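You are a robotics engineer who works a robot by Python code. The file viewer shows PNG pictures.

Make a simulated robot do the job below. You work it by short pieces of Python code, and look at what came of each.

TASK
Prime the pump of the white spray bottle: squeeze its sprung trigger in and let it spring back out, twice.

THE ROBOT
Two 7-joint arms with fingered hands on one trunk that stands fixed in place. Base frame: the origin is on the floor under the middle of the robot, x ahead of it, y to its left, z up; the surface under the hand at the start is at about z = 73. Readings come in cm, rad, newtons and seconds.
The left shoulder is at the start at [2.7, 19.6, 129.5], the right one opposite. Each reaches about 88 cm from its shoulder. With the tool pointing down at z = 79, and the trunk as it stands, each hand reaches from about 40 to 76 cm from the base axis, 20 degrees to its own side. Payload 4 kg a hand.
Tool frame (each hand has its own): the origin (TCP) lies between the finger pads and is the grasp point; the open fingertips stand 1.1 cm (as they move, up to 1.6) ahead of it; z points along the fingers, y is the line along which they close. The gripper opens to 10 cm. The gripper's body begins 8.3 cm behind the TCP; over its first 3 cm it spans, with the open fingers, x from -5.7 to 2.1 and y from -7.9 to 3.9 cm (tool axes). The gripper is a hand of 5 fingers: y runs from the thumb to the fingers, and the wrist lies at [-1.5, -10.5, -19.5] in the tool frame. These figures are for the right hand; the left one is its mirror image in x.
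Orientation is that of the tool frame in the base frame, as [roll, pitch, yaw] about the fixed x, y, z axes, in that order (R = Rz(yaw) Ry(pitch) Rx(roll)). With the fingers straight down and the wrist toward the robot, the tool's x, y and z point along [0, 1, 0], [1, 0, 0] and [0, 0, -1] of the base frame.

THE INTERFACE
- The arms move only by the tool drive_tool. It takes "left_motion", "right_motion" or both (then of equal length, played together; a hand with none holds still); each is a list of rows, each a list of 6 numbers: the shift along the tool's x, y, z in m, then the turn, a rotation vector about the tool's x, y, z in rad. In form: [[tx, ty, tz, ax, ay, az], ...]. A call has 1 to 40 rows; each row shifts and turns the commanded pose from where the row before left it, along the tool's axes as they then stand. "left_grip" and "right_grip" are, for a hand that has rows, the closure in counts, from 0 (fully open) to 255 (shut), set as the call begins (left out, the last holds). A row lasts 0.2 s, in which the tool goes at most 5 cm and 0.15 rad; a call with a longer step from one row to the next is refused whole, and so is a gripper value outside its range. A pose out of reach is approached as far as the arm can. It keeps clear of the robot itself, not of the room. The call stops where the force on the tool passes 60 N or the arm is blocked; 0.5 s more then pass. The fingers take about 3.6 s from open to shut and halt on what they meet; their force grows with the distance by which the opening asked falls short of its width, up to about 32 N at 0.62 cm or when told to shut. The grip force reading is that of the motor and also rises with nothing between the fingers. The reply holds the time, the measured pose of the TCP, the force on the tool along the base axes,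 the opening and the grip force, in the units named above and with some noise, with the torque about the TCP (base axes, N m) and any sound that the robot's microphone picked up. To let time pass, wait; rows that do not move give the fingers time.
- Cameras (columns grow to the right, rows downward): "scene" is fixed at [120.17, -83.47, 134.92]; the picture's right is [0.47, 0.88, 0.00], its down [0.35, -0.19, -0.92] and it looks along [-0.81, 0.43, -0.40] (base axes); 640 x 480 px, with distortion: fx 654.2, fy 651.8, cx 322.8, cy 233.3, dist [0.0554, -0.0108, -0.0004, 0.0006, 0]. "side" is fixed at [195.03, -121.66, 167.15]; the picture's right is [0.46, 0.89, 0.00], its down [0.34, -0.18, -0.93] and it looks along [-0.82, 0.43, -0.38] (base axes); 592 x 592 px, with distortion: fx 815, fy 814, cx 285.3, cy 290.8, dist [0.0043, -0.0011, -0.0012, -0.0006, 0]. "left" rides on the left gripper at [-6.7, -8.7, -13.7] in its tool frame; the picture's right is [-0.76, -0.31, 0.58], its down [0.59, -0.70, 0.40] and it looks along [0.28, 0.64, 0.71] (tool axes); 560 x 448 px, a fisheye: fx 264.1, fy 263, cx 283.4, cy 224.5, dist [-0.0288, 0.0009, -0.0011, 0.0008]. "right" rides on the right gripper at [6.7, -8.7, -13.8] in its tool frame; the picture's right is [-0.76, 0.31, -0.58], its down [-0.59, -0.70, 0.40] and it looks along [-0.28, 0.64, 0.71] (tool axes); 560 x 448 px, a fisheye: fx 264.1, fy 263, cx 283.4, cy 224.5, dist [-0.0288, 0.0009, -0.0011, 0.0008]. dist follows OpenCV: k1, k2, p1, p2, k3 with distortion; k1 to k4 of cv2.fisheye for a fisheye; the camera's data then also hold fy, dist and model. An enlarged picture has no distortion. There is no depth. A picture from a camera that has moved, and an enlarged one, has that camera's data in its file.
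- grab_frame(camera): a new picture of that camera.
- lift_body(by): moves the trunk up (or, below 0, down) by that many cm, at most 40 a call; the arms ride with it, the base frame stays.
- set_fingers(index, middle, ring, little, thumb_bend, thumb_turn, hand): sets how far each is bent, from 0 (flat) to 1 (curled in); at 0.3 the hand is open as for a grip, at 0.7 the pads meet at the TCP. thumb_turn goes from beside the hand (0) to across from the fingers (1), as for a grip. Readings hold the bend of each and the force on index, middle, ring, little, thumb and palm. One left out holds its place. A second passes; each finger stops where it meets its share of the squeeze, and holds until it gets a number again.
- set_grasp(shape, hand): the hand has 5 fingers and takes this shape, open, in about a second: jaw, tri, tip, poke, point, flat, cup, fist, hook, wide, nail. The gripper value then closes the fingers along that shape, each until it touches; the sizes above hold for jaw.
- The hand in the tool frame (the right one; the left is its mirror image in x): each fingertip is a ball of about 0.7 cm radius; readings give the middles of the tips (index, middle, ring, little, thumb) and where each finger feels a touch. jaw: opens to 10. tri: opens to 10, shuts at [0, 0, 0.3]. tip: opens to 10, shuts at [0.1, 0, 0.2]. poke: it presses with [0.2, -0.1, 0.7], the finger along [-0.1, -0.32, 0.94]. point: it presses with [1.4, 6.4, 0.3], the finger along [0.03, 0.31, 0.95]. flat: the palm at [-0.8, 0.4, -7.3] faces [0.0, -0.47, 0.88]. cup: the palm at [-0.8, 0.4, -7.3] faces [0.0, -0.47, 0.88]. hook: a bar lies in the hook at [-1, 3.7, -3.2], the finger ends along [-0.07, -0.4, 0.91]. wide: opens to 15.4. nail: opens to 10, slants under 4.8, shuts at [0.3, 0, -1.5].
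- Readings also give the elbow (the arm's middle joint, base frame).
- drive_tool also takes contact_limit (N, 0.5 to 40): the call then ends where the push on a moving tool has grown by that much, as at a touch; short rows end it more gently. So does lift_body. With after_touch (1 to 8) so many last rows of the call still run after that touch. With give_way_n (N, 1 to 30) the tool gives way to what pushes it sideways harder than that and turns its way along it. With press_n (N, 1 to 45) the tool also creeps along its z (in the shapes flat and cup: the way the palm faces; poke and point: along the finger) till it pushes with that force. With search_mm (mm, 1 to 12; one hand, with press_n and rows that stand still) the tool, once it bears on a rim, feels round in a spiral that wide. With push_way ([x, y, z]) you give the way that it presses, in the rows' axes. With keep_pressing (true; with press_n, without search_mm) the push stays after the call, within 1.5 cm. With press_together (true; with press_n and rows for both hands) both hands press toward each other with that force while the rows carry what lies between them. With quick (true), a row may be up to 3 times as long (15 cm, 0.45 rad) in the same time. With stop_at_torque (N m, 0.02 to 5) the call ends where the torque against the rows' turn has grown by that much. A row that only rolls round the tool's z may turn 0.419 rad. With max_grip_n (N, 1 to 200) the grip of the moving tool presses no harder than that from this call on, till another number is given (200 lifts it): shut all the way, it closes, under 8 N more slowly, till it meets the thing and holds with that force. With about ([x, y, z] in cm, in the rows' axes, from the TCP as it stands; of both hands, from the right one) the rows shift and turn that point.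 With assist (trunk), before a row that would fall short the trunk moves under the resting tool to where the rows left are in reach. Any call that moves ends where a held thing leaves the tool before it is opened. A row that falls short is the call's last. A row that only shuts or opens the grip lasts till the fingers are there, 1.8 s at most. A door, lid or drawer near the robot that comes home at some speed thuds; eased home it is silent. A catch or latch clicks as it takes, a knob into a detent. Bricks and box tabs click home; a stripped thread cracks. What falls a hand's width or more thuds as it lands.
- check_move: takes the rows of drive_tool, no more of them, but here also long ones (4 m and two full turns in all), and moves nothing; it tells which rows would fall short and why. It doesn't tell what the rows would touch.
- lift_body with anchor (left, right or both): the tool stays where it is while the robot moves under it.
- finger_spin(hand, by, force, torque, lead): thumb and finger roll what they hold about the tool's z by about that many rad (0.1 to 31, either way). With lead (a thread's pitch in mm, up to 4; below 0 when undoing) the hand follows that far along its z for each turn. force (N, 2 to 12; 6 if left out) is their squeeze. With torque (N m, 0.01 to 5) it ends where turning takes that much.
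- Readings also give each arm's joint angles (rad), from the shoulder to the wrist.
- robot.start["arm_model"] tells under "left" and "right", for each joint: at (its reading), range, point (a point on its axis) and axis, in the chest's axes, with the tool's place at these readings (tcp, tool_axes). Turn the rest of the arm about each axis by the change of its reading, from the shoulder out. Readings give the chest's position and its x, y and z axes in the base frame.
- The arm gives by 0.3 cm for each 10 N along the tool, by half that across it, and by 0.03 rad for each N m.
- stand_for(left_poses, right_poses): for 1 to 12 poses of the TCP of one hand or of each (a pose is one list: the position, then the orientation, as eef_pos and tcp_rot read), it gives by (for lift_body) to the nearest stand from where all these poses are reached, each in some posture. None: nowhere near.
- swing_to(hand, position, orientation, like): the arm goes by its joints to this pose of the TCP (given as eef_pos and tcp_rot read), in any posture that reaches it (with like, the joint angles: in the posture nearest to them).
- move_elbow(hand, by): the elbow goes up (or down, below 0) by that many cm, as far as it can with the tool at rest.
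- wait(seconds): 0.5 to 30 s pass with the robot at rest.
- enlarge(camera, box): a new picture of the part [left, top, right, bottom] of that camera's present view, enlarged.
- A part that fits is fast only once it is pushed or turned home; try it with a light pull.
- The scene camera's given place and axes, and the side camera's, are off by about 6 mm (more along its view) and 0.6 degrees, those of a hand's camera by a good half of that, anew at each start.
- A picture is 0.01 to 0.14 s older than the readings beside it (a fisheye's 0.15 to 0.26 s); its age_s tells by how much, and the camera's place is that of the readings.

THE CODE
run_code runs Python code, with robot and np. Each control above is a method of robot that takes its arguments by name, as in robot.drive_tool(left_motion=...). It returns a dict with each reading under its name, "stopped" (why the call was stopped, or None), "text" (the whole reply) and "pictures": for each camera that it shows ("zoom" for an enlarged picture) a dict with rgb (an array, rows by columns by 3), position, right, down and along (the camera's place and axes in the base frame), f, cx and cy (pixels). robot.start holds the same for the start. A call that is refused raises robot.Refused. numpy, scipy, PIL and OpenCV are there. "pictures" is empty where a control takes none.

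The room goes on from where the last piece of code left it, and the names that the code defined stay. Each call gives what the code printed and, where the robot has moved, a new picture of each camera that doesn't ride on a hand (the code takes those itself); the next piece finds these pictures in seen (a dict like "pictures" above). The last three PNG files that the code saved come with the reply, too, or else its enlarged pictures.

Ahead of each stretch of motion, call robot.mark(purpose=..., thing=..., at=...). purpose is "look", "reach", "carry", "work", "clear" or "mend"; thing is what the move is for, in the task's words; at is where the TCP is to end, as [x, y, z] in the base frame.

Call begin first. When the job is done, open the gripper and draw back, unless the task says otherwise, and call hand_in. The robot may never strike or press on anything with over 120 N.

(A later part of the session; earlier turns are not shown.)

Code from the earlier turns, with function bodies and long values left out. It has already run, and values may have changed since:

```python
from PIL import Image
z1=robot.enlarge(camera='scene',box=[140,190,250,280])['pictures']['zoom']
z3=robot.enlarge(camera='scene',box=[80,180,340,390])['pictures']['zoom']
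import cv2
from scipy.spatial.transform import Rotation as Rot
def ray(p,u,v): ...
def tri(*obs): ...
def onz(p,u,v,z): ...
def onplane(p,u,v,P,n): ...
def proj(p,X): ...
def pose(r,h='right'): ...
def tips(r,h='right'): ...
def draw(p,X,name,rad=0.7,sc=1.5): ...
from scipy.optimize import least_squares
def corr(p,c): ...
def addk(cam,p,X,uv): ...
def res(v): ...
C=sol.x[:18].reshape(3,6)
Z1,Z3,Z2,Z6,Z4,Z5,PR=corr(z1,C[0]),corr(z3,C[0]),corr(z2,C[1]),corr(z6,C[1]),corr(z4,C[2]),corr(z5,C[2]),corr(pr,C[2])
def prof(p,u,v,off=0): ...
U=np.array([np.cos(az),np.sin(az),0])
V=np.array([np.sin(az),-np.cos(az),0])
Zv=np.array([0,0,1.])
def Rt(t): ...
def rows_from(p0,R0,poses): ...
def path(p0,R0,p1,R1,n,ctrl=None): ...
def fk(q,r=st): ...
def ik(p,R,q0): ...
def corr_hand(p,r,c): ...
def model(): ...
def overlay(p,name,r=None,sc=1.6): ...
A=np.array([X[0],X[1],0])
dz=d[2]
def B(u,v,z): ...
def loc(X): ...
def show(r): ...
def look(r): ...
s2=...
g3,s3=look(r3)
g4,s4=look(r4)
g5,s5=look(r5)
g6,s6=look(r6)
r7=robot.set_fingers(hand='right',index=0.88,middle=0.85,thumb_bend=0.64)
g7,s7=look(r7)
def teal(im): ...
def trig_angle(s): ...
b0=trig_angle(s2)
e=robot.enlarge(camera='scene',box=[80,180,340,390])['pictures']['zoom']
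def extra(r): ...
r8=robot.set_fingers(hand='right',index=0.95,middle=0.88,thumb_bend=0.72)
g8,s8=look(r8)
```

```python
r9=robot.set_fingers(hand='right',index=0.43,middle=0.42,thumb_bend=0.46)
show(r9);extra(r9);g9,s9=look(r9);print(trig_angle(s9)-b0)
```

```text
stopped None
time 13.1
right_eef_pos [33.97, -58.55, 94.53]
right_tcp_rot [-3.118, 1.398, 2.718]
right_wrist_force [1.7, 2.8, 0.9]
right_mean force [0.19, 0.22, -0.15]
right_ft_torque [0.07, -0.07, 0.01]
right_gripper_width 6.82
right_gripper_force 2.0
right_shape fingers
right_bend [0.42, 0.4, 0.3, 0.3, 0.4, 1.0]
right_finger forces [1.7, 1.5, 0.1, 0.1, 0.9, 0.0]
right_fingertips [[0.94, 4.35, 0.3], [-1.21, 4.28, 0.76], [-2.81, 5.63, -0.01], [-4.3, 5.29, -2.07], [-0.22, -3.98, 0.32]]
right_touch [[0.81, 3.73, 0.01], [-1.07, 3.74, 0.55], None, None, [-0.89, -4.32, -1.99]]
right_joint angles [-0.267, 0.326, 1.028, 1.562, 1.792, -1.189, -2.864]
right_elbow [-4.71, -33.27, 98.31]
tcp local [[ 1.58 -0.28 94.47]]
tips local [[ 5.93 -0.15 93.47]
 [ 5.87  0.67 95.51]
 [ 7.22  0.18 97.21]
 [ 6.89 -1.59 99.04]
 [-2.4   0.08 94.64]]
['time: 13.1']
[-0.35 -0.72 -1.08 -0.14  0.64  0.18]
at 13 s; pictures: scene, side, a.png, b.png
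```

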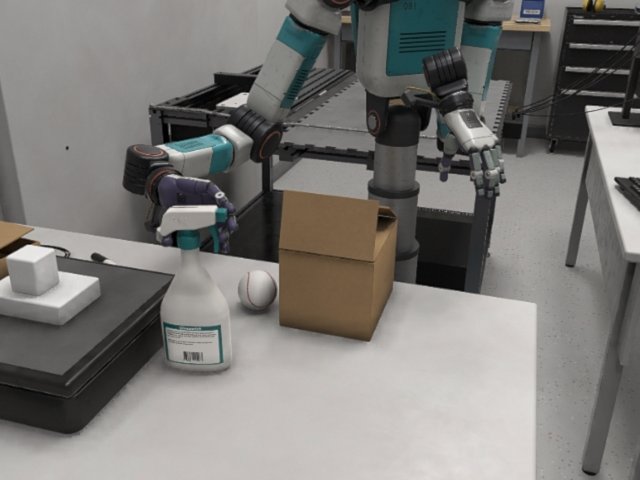

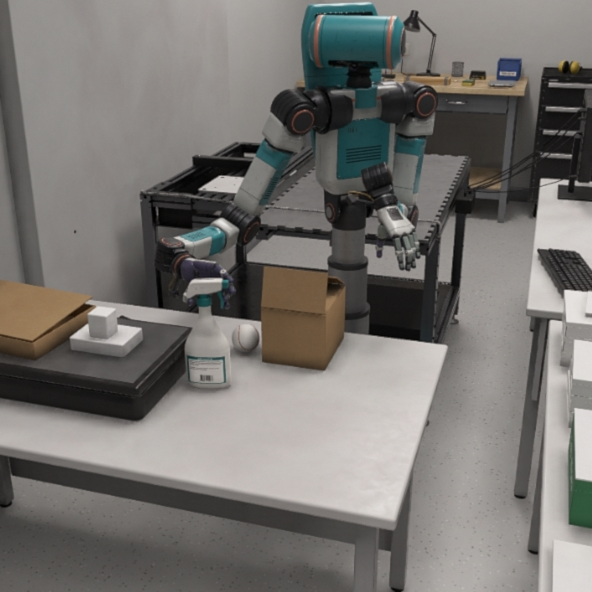

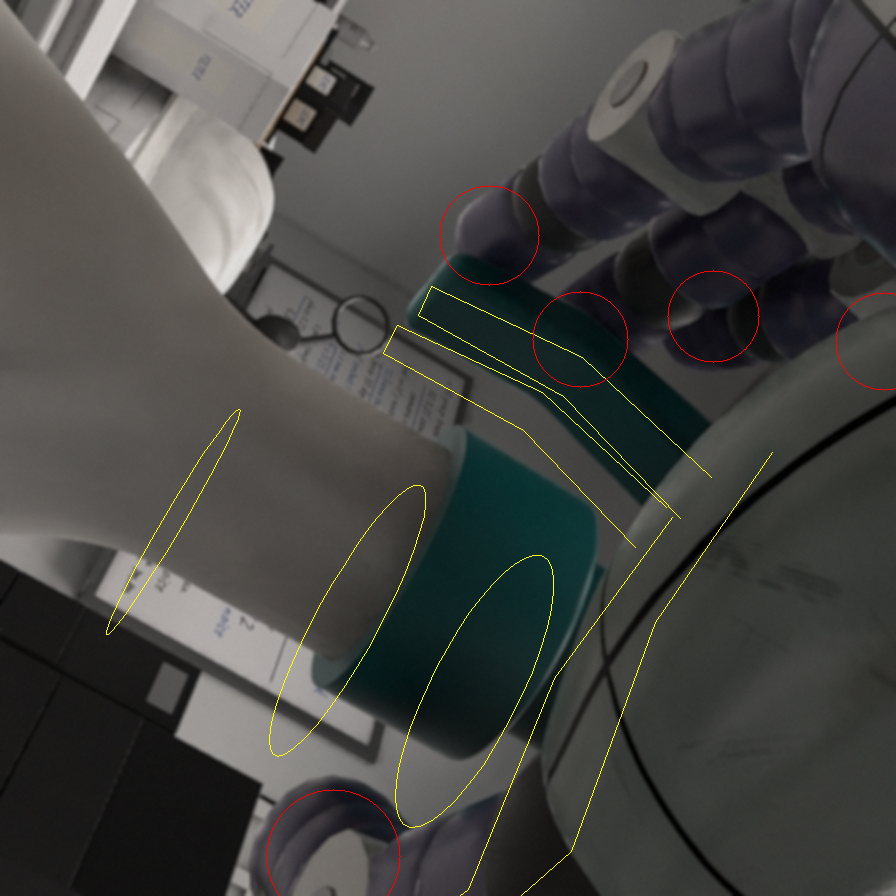

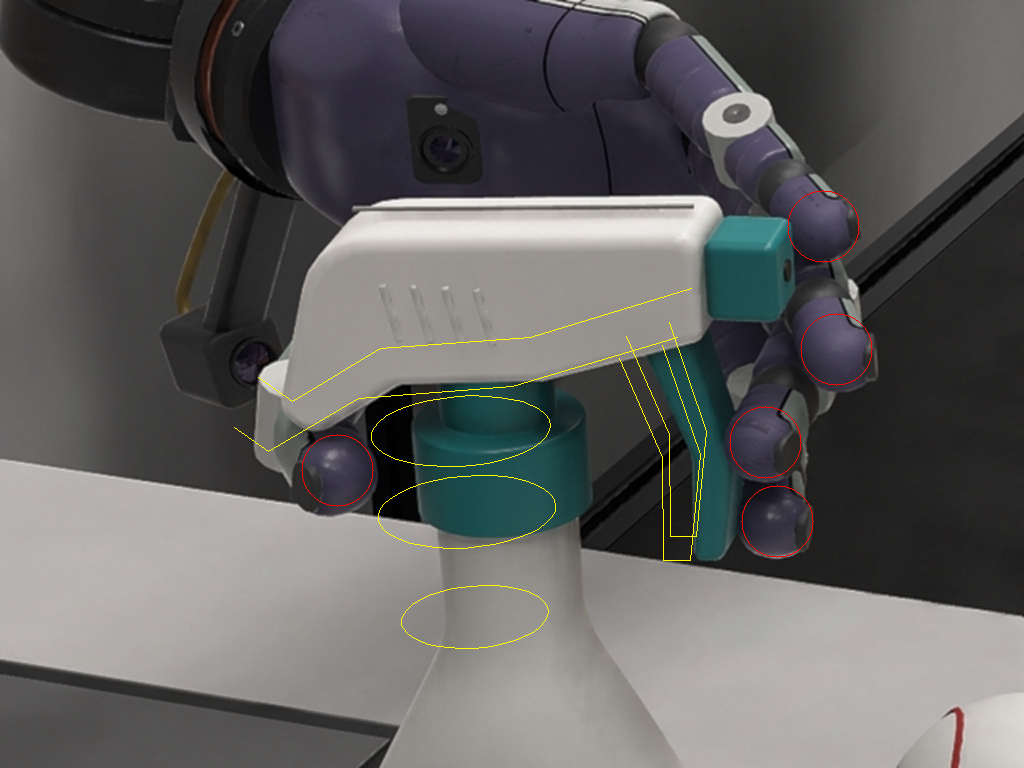

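```python
e1=robot.enlarge(camera='scene',box=[80,180,340,390])['pictures']['zoom']
e2=robot.enlarge(camera='scene',box=[140,190,250,280])['pictures']['zoom']
f9=robot.grab_frame(camera='right')
show(f9) if 'right_eef_pos' in f9 else print(f9['text'])
f9=f9['pictures']['right']
Image.fromarray(np.hstack([z3['rgb'],e1['rgb']])).save('a.png')
Image.fromarray(np.hstack([z1['rgb'],e2['rgb']])).save('b.png')
overlay(corr_hand(f9,r9,C[2]),'c.png',sc=2)
```

```text
taken
at 13 s; pictures: a.png, b.png, c.png
```

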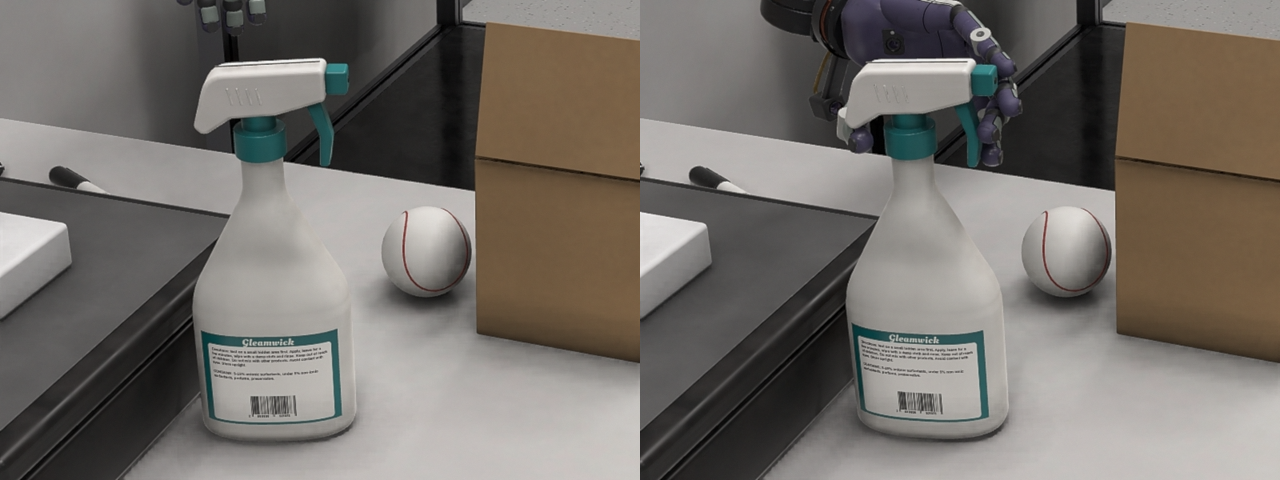

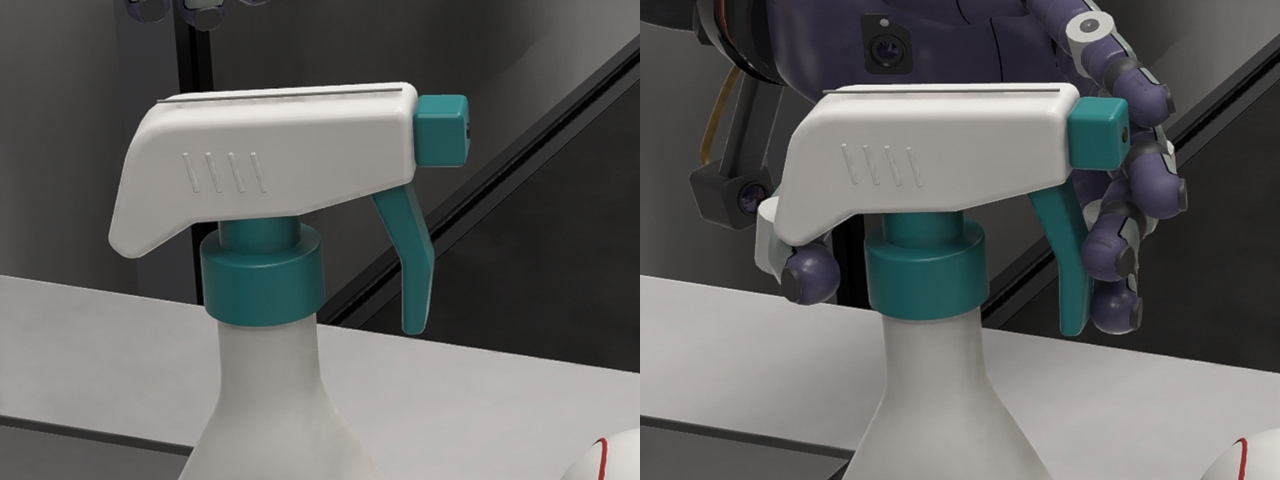

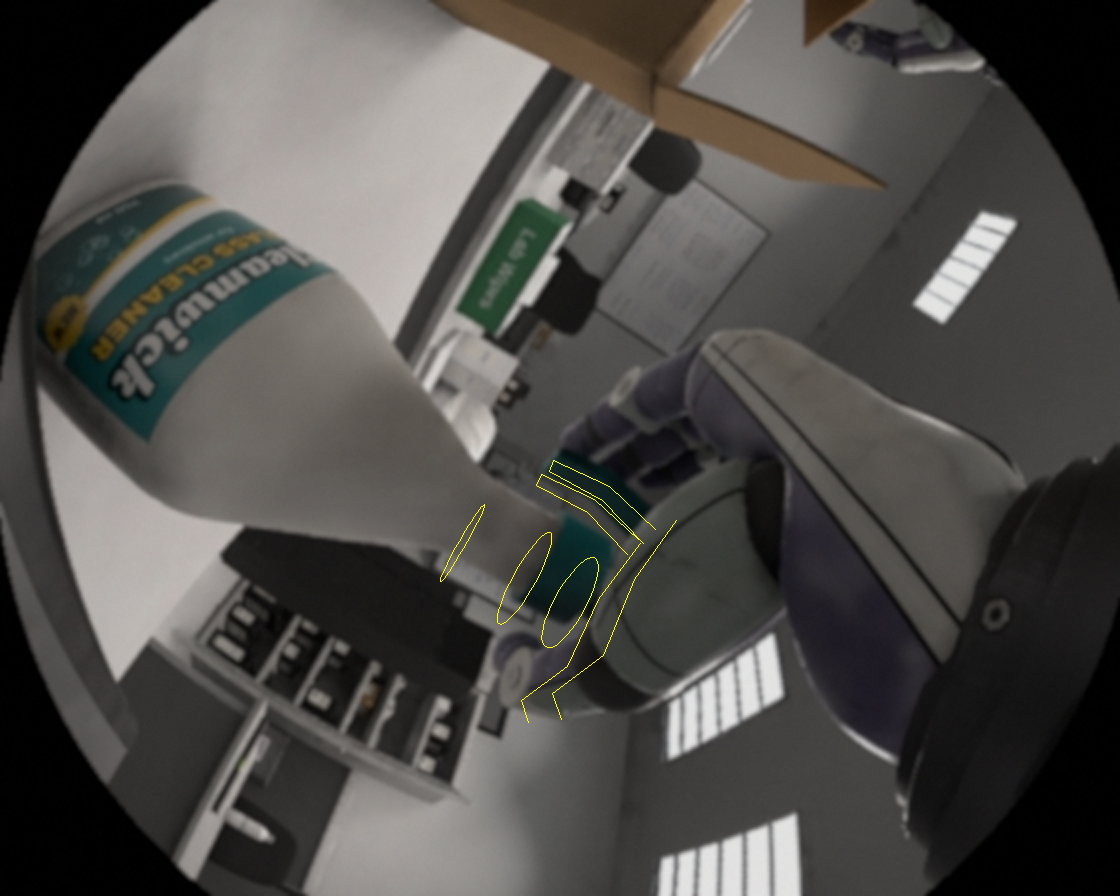

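```python
E1,E2=corr(e1,C[0]),corr(e2,C[0])
g9b=corr_hand(robot.enlarge(camera='right',box=[205,180,355,330])['pictures']['zoom'],r9,C[2])
print(g9b['position'],g9['position'],g3['position'])
fe=[]
for p_,q_,off,a,b in [(Z1,E2,0,(401,89),(1061-640,90.5)),(Z1,E2,0,(158,101),(823-640,91.5)),(Z1,E2,0,(468,130),(1125-640,135)),(Z1,E2,1.2,(185,154),(843-640,146)),(Z1,E2,1.2,(264,191),(920-640,186)),(Z1,E2,0,(263,274),(926-640,268)),(Z1,E2,1.1,(130,258),(794-640,246)),
  (Z3,E1,2,(201,331),(852-640,324)),(Z3,E1,2,(336,329),(982-640,331)),(Z3,E1,2,(342,416),(989-640,418)),(Z3,E1,3,(251,396),(897-640,393)),(Z3,E1,3,(296,415),(942-640,414))]:
    fe.append((onplane(p_,*a,A+off*V,V),q_,b))
for X_,a,b in [(B(0,0,93.75),(367,641),(391,558)),(B(4.04,0,92.95),(432,335),(436,290))]:
    o,d=ray(g3,a[0]/1.6,a[1]/1.6);fe.append((o+d*((X_-o)@d),g9,(b[0]/1.6,b[1]/1.6)))
cc=B(0,0,94.6)
def fres(v):
    R=Rot.from_rotvec(v[3:]).as_matrix();r=[]
    for X_,q_,b in fe:
        o,d=ray(q_,*b);r+=list(np.cross(cc+R@(X_-cc)+v[:3]-o,d))
    return np.array(r)
sv=least_squares(fres,np.zeros(6));v=sv.x;print('shift u,v,z',v[:3]@U,v[:3]@V,v[2],'rot about U,V,Z',np.degrees([v[3:]@U,v[3:]@V,v[5]]),np.abs(sv.fun).max())
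A0,U0,V0=A.copy(),U.copy(),V.copy()
Rb=Rot.from_rotvec(v[3:]).as_matrix();tb=v[:3].copy()
B0=lambda u,w,z:A0+u*U0+w*V0+(z+dz)*Zv
def B(u,w,z):return cc+Rb@(B0(u,w,z)-cc)+tb
def locb(X):return loc((np.atleast_2d(X)-cc-tb)@Rb+cc)
print('base',loc(B(0,0,73)),loc(B(5,0,73)),loc(B(-5,0,73)))
print(locb(tips(r9)));print(locb(pose(r9)[0]))
overlay(g9b,'a.png',r9);overlay(E2,'b.png',r9)
```

```text
[ 17.02 -60.15  90.29] [ 17.02 -60.15  90.29] [ 16.94 -60.2   89.97]
shift u,v,z 0.5789244454100942 -0.6113310635355885 -0.08872661194848763 rot about U,V,Z [-0.7   0.74 -8.05] 0.13098950751595695
base [[ 0.84 -0.33 72.91]] [[ 5.79  0.37 72.98]] [[-4.11 -1.03 72.85]]
[[ 5.35 -0.31 93.49]
 [ 5.43  0.54 95.52]
 [ 6.73 -0.12 97.21]
 [ 6.17 -1.8  99.06]
 [-2.85  1.1  94.76]]
[[ 1.04  0.19 94.54]]
at 13 s; pictures: a.png, b.png
```

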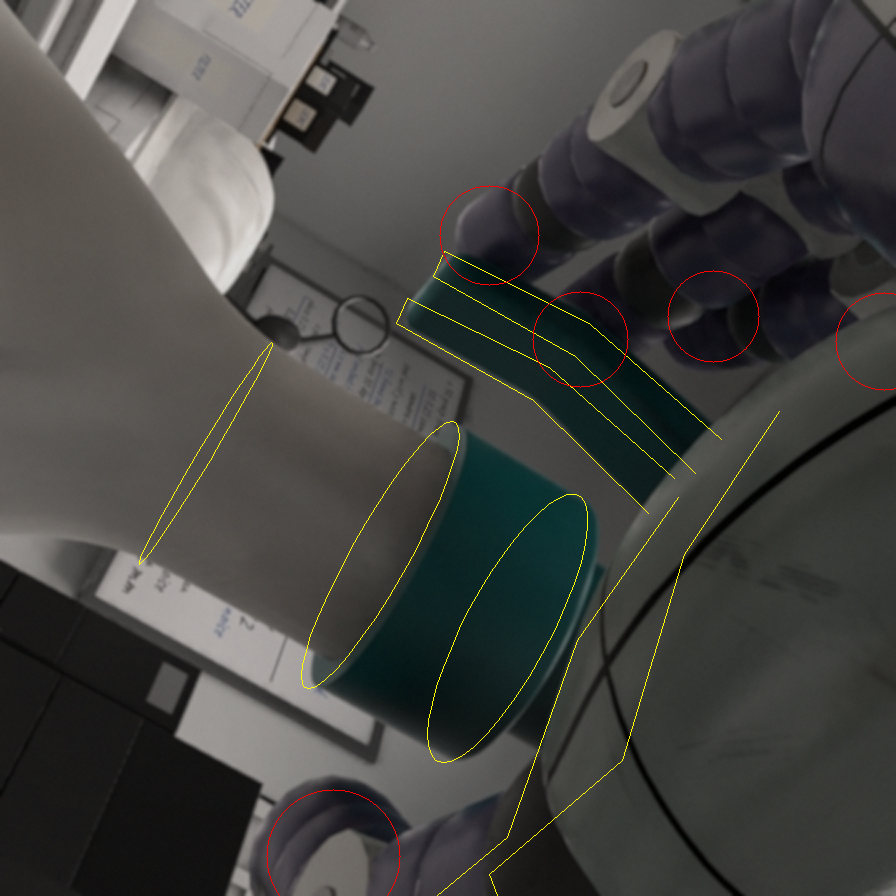

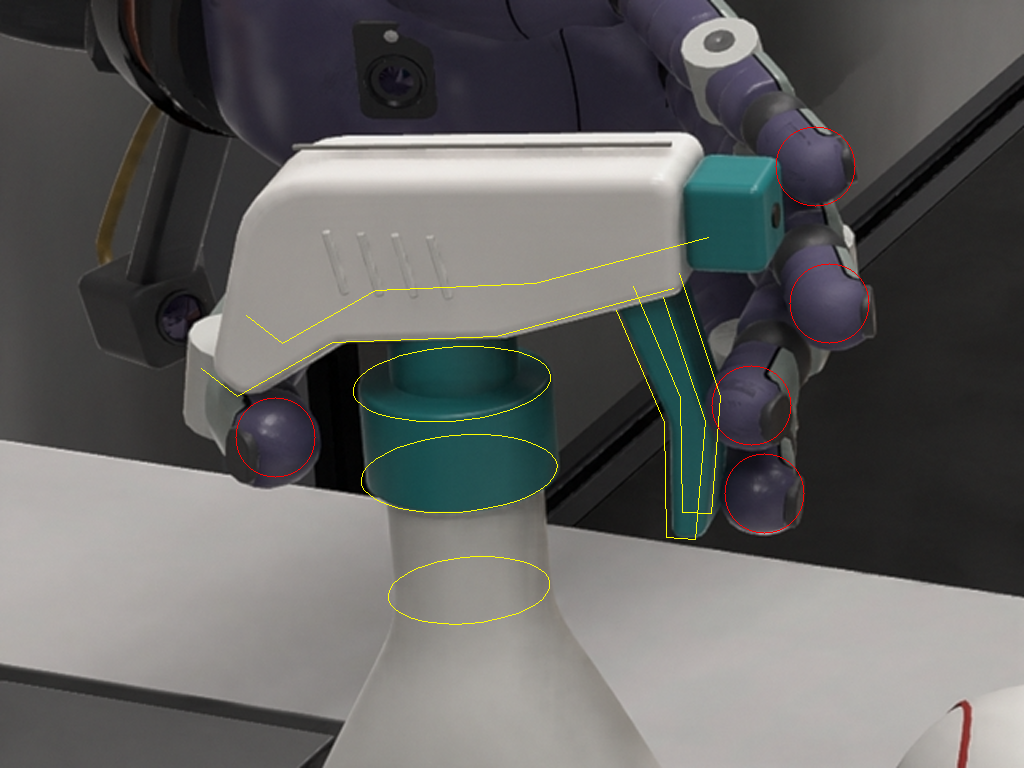

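```python
r10=robot.wait(seconds=0.5)
show(r10);extra(r10);g10,s10=look(r10);print(trig_angle(s10)-b0);print(locb(tips(r10)),locb(pose(r10)[0]))
```

```text
stopped None
time 13.6
right_eef_pos [33.95, -58.47, 94.38]
right_tcp_rot [-3.128, 1.396, 2.71]
right_wrist_force [0.3, 1.8, 0.1]
right_mean force [0.77, 2.05, 0.75]
right_ft_torque [0.04, -0.04, 0.01]
right_gripper_width 5.86
right_gripper_force 4.2
right_shape fingers
right_bend [0.46, 0.45, 0.3, 0.3, 0.42, 1.0]
right_finger forces [2.5, 2.7, 0.0, 0.1, 3.4, 0.0]
right_fingertips [[0.84, 3.59, 0.39], [-1.04, 3.55, 0.83], [-2.81, 5.63, -0.01], [-4.3, 5.29, -2.07], [-0.04, -3.73, 0.29]]
right_touch [[0.88, 3.06, 0.04], [-1.0, 3.11, 0.78], None, None, [-0.12, -3.09, 0.17]]
right_joint angles [-0.265, 0.326, 1.028, 1.559, 1.792, -1.19, -2.868]
right_elbow [-4.71, -33.27, 98.31]
tcp local [[ 1.65 -0.33 94.32]]
tips local [[ 5.23 -0.11 93.41]
 [ 5.2   0.65 95.19]
 [ 7.28  0.12 97.07]
 [ 6.94 -1.64 98.9 ]
 [-2.08 -0.03 94.31]]
['time: 13.6']
[-2.63  0.64 -1.99 -0.1   0.06  0.19]
[[ 4.66 -0.17 93.44]
 [ 4.76  0.61 95.2 ]
 [ 6.78 -0.18 97.07]
 [ 6.21 -1.86 98.92]
 [-2.56  0.95 94.43]] [[ 1.09  0.12 94.39]]
at 14 s; pictures: scene, side, a.png, b.png
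```

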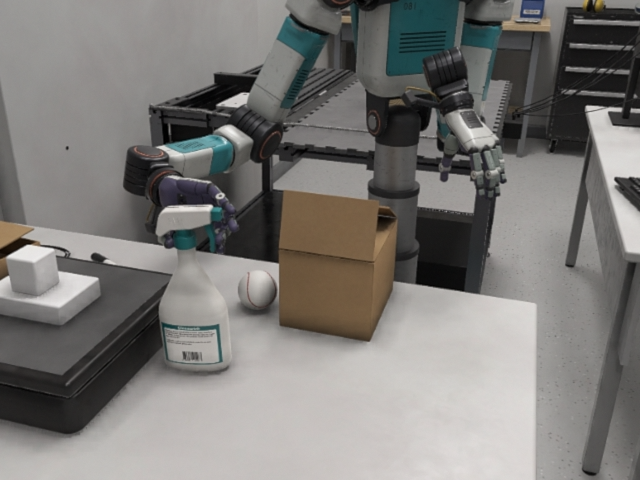

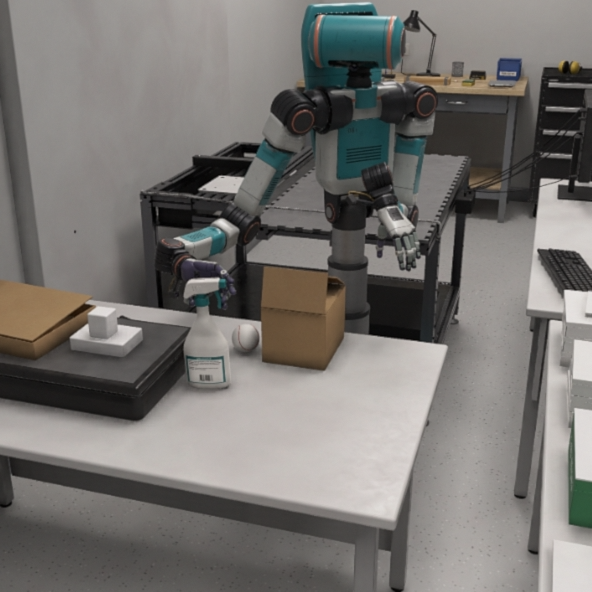

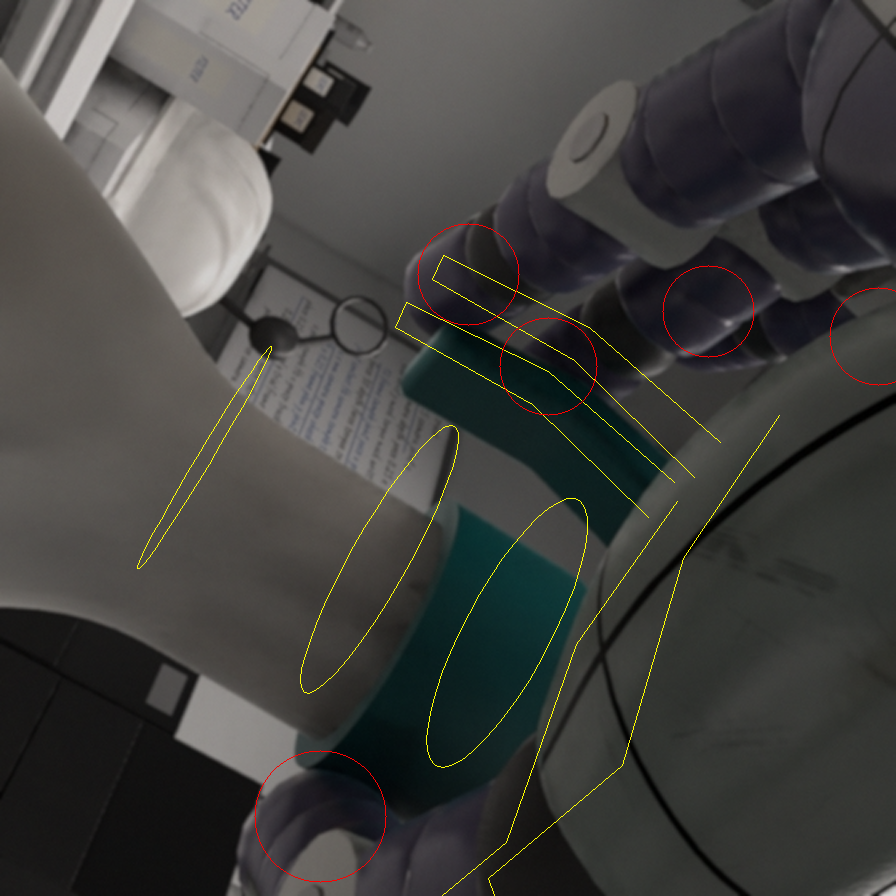

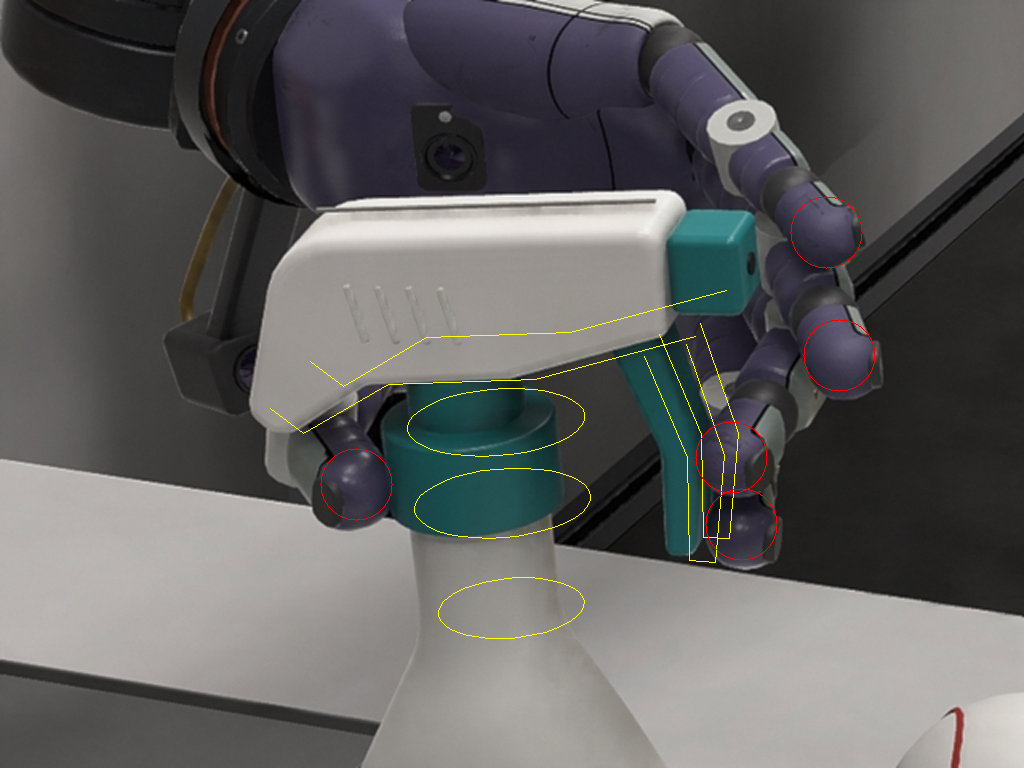

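```python
p,R=pose(r10)
robot.mark(purpose='work',thing='trigger of the white spray bottle',at=[float(a) for a in p+0.8*U])
r11=robot.drive_tool(right_motion=rows_from(p,R,path(p,R,p+0.8*U-0.1*Zv,R,3)))
show(r11);extra(r11);g11,s11=look(r11);print(trig_angle(s11)-b0)
Image.open('b.png').save('c.png')
ff=r11['right_finger forces']
if r11['stopped'] is None and ff[4]>0.5 and ff[0]+ff[1]>0.5:
    r12=robot.set_fingers(hand='right',index=0.88,middle=0.85,thumb_bend=0.64)
    show(r12);extra(r12);g12,s12=look(r12);print(trig_angle(s12)-b0)
```

```text
stopped stopped in row 3 (right hand): the held thing left the tool; the commanded pose is now the measured one
time 15.2
right_eef_pos [34.3, -57.83, 94.27]
right_tcp_rot [-3.118, 1.396, 2.718]
right_wrist_force [-0.6, -2.2, 0.8]
right_ft_torque [-0.02, -0.03, 0.0]
right_gripper_width 6.1
right_gripper_force 0.4
right_shape fingers
right_bend [0.44, 0.42, 0.3, 0.3, 0.42, 1.0]
right_finger forces [0.0, 0.1, 0.1, 0.1, 1.5, 0.0]
right_fingertips [[0.96, 4.06, 0.41], [-1.1, 4.09, 0.64], [-2.81, 5.63, -0.01], [-4.3, 5.29, -2.07], [-0.13, -3.48, 0.3]]
right_touch [None, None, None, None, [0.01, -2.79, 0.21]]
right_joint angles [-0.267, 0.312, 1.019, 1.581, 1.78, -1.178, -2.859]
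right_elbow [-4.76, -32.57, 98.63]
tcp local [[ 2.37 -0.3  94.21]]
tips local [[ 6.43 -0.07 93.17]
 [ 6.47  0.52 95.16]
 [ 8.02  0.17 96.95]
 [ 7.68 -1.6  98.78]
 [-1.11  0.03 94.3 ]]
['time: 15.2', "right joints allow a turn about the tool's z of: [2.269, -3.84]", 'stopped in row 3 (right hand): the held thing left the tool; the commanded pose is now the measured one']
[-0.19 -1.54 -1.73 -0.15  0.96  0.14]
at 15 s; pictures: scene, side, a.png, b.png, c.png
```

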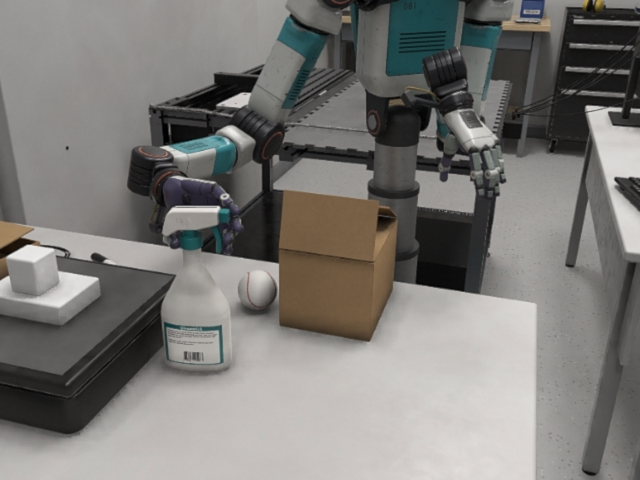

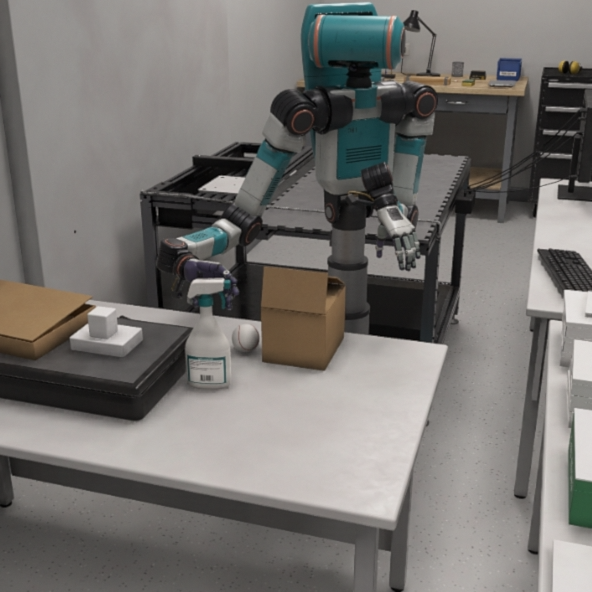

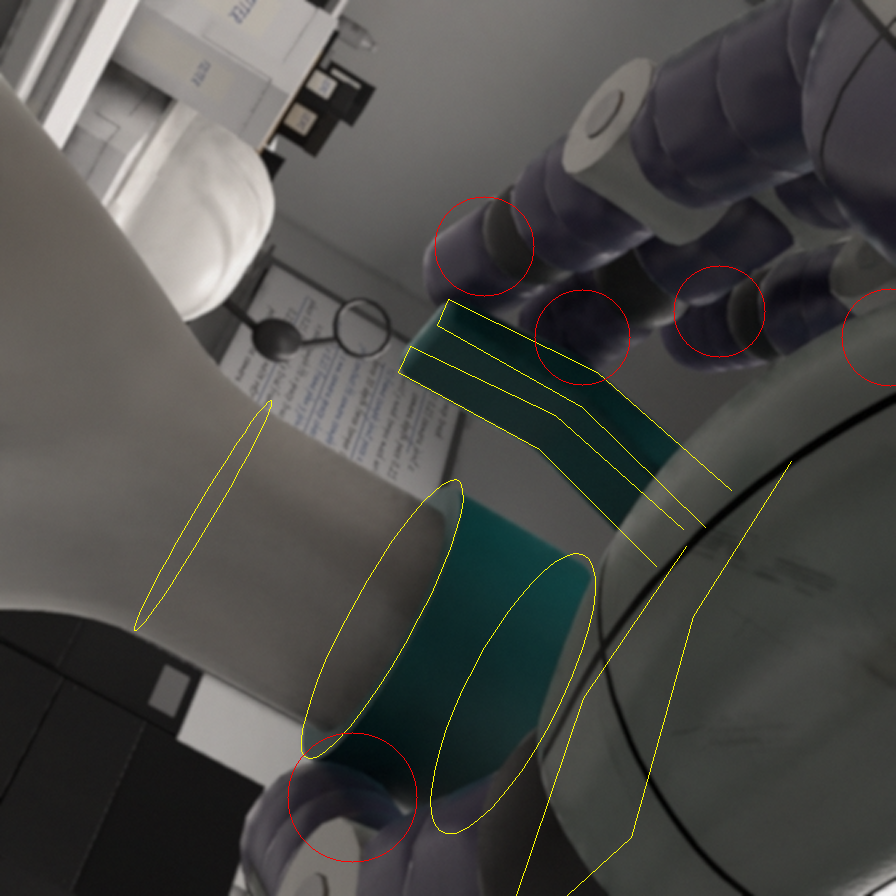

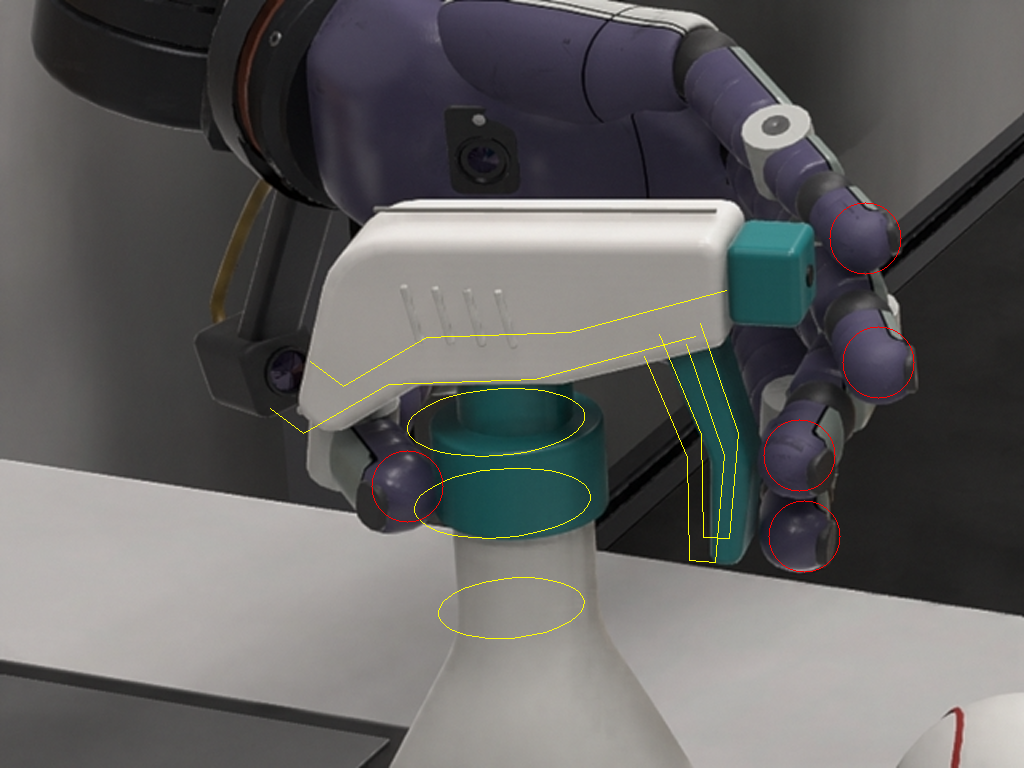

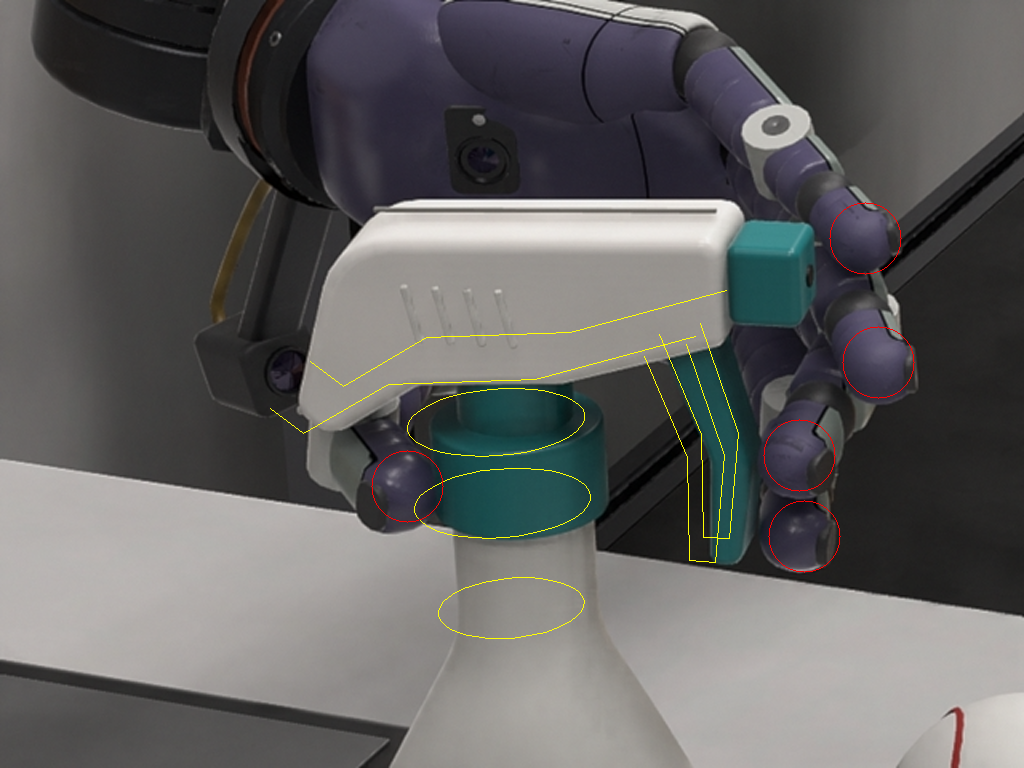

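```python
new=[(715,210),(374,210),(810,277),(403,286),(515,346),(519,470),(326,430)]
fe=[(f[0],s11,(b[0]/1.6-.5,b[1]/1.6-.5)) for f,b in zip(fe[:7],new)]+[(fe[-2][0],g11,(370/1.6,626/1.6)),(fe[-1][0],g11,(428/1.6,340/1.6))]
sv=least_squares(lambda v:np.r_[fres(v),10*(v[3:]@U)],np.zeros(6));v=sv.x
print('shift u,v,z',v[:3]@U,v[:3]@V,v[2],'rot about U,V,Z',np.degrees([v[3:]@U,v[3:]@V,v[5]]),np.abs(sv.fun).max())
Rb=Rot.from_rotvec(v[3:]).as_matrix();tb=v[:3].copy()
print(locb(tips(r11)),locb(pose(r11)[0]))
g,s=look(r11)
```

```text
shift u,v,z 0.9290987698856199 -0.03174926853078955 0.0951230782167691 rot about U,V,Z [-0.22 -0.64 -7.1 ] 0.13003553837072968
[[ 5.47 -0.72 93.14]
 [ 5.56 -0.14 95.13]
 [ 7.03 -0.66 96.94]
 [ 6.46 -2.37 98.76]
 [-2.01  0.31 94.18]] [[ 1.41 -0.44 94.13]]
at 15 s; pictures: a.png, b.png
```

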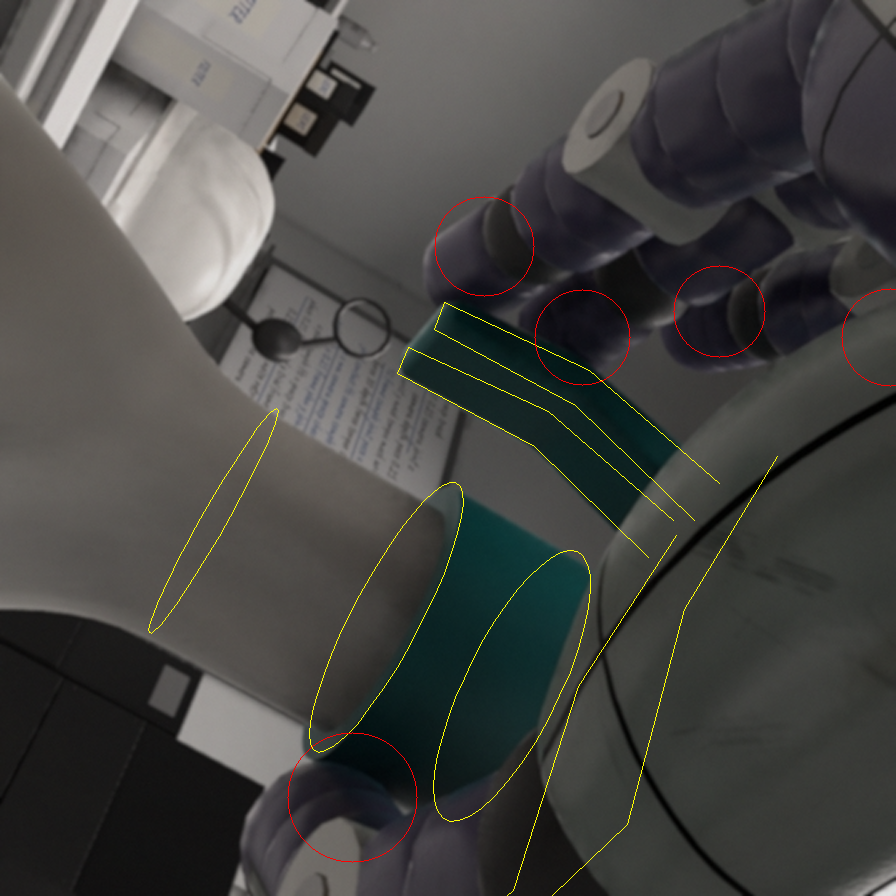

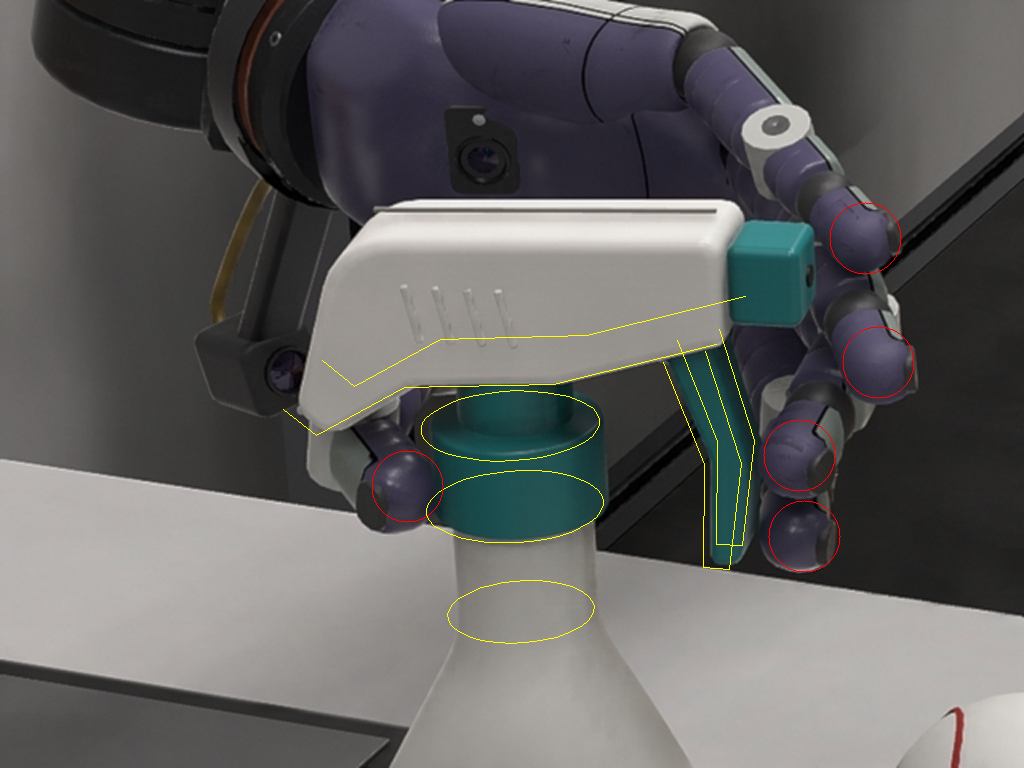

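```python
p,R=pose(r11);th=tips(r11)[4]
dR=(Rot.from_rotvec(np.radians(-6)*Zv)*Rot.from_rotvec(np.radians(2.2)*V)).as_matrix()
pn=th+dR@(p-th)-0.1*U-0.1*V;Rn=dR@R
print(locb(pn+np.array(r11['right_fingertips'])@Rn.T))
rows=rows_from(p,R,path(p,R,pn,Rn,3))
ck=robot.check_move(right_motion=rows)['text'];print(ck)
if 'every row is in reach' in ck:
    robot.mark(purpose='mend',thing='trigger of the white spray bottle',at=[float(a) for a in pn])
    r12=robot.drive_tool(right_motion=rows)
    show(r12);extra(r12);g12,s12=look(r12);print(trig_angle(s12)-b0);print(locb(tips(r12)))
```

```text
[[ 5.46 -0.02 93.43]
 [ 5.41  0.57 95.41]
 [ 6.86  0.21 97.28]
 [ 6.4  -1.55 99.09]
 [-2.12  0.22 94.18]]
every row is in reach
right fingertips at the last pose, as now bent (base frame): [[36.8, -54.8, 93.6], [37.4, -55.1, 95.5], [37.8, -53.6, 97.3], [36.1, -53.1, 99.2], [32.9, -61.3, 94.3]]
stopped None
time 16.2
right_eef_pos [34.58, -58.06, 94.43]
right_tcp_rot [2.988, 1.391, 2.437]
right_wrist_force [0.4, -0.4, 0.6]
right_ft_torque [0.03, 0.01, 0.0]
right_gripper_width 6.1
right_gripper_force 0.9
right_shape fingers
right_bend [0.44, 0.42, 0.3, 0.3, 0.42, 1.0]
right_finger forces [0.1, 0.1, 0.0, 0.1, 1.3, 0.1]
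right_fingertips [[0.96, 4.06, 0.41], [-1.2, 4.0, 0.82], [-2.81, 5.63, -0.01], [-4.3, 5.29, -2.07], [0.03, -3.5, 0.33]]
right_touch [None, None, None, None, [-0.05, -2.9, 0.17]]
right_joint angles [-0.258, 0.253, 1.023, 1.644, 1.731, -1.079, -2.794]
right_elbow [-4.69, -30.55, 98.17]
tcp local [[ 2.29  0.06 94.37]]
tips local [[ 6.33  0.72 93.46]
 [ 6.13  1.49 95.51]
 [ 7.76  1.12 97.29]
 [ 7.56 -0.67 99.11]
 [-1.22  0.01 94.18]]
['time: 16.2', "right joints allow a turn about the tool's z of: [2.094, -3.84]"]
[-2.39 -1.39 -3.79 -0.14  0.89  0.13]
[[ 5.46  0.07 93.42]
 [ 5.34  0.87 95.47]
 [ 6.89  0.31 97.26]
 [ 6.45 -1.44 99.09]
 [-2.12  0.3  94.06]]
at 16 s; pictures: scene, side, a.png, b.png
```

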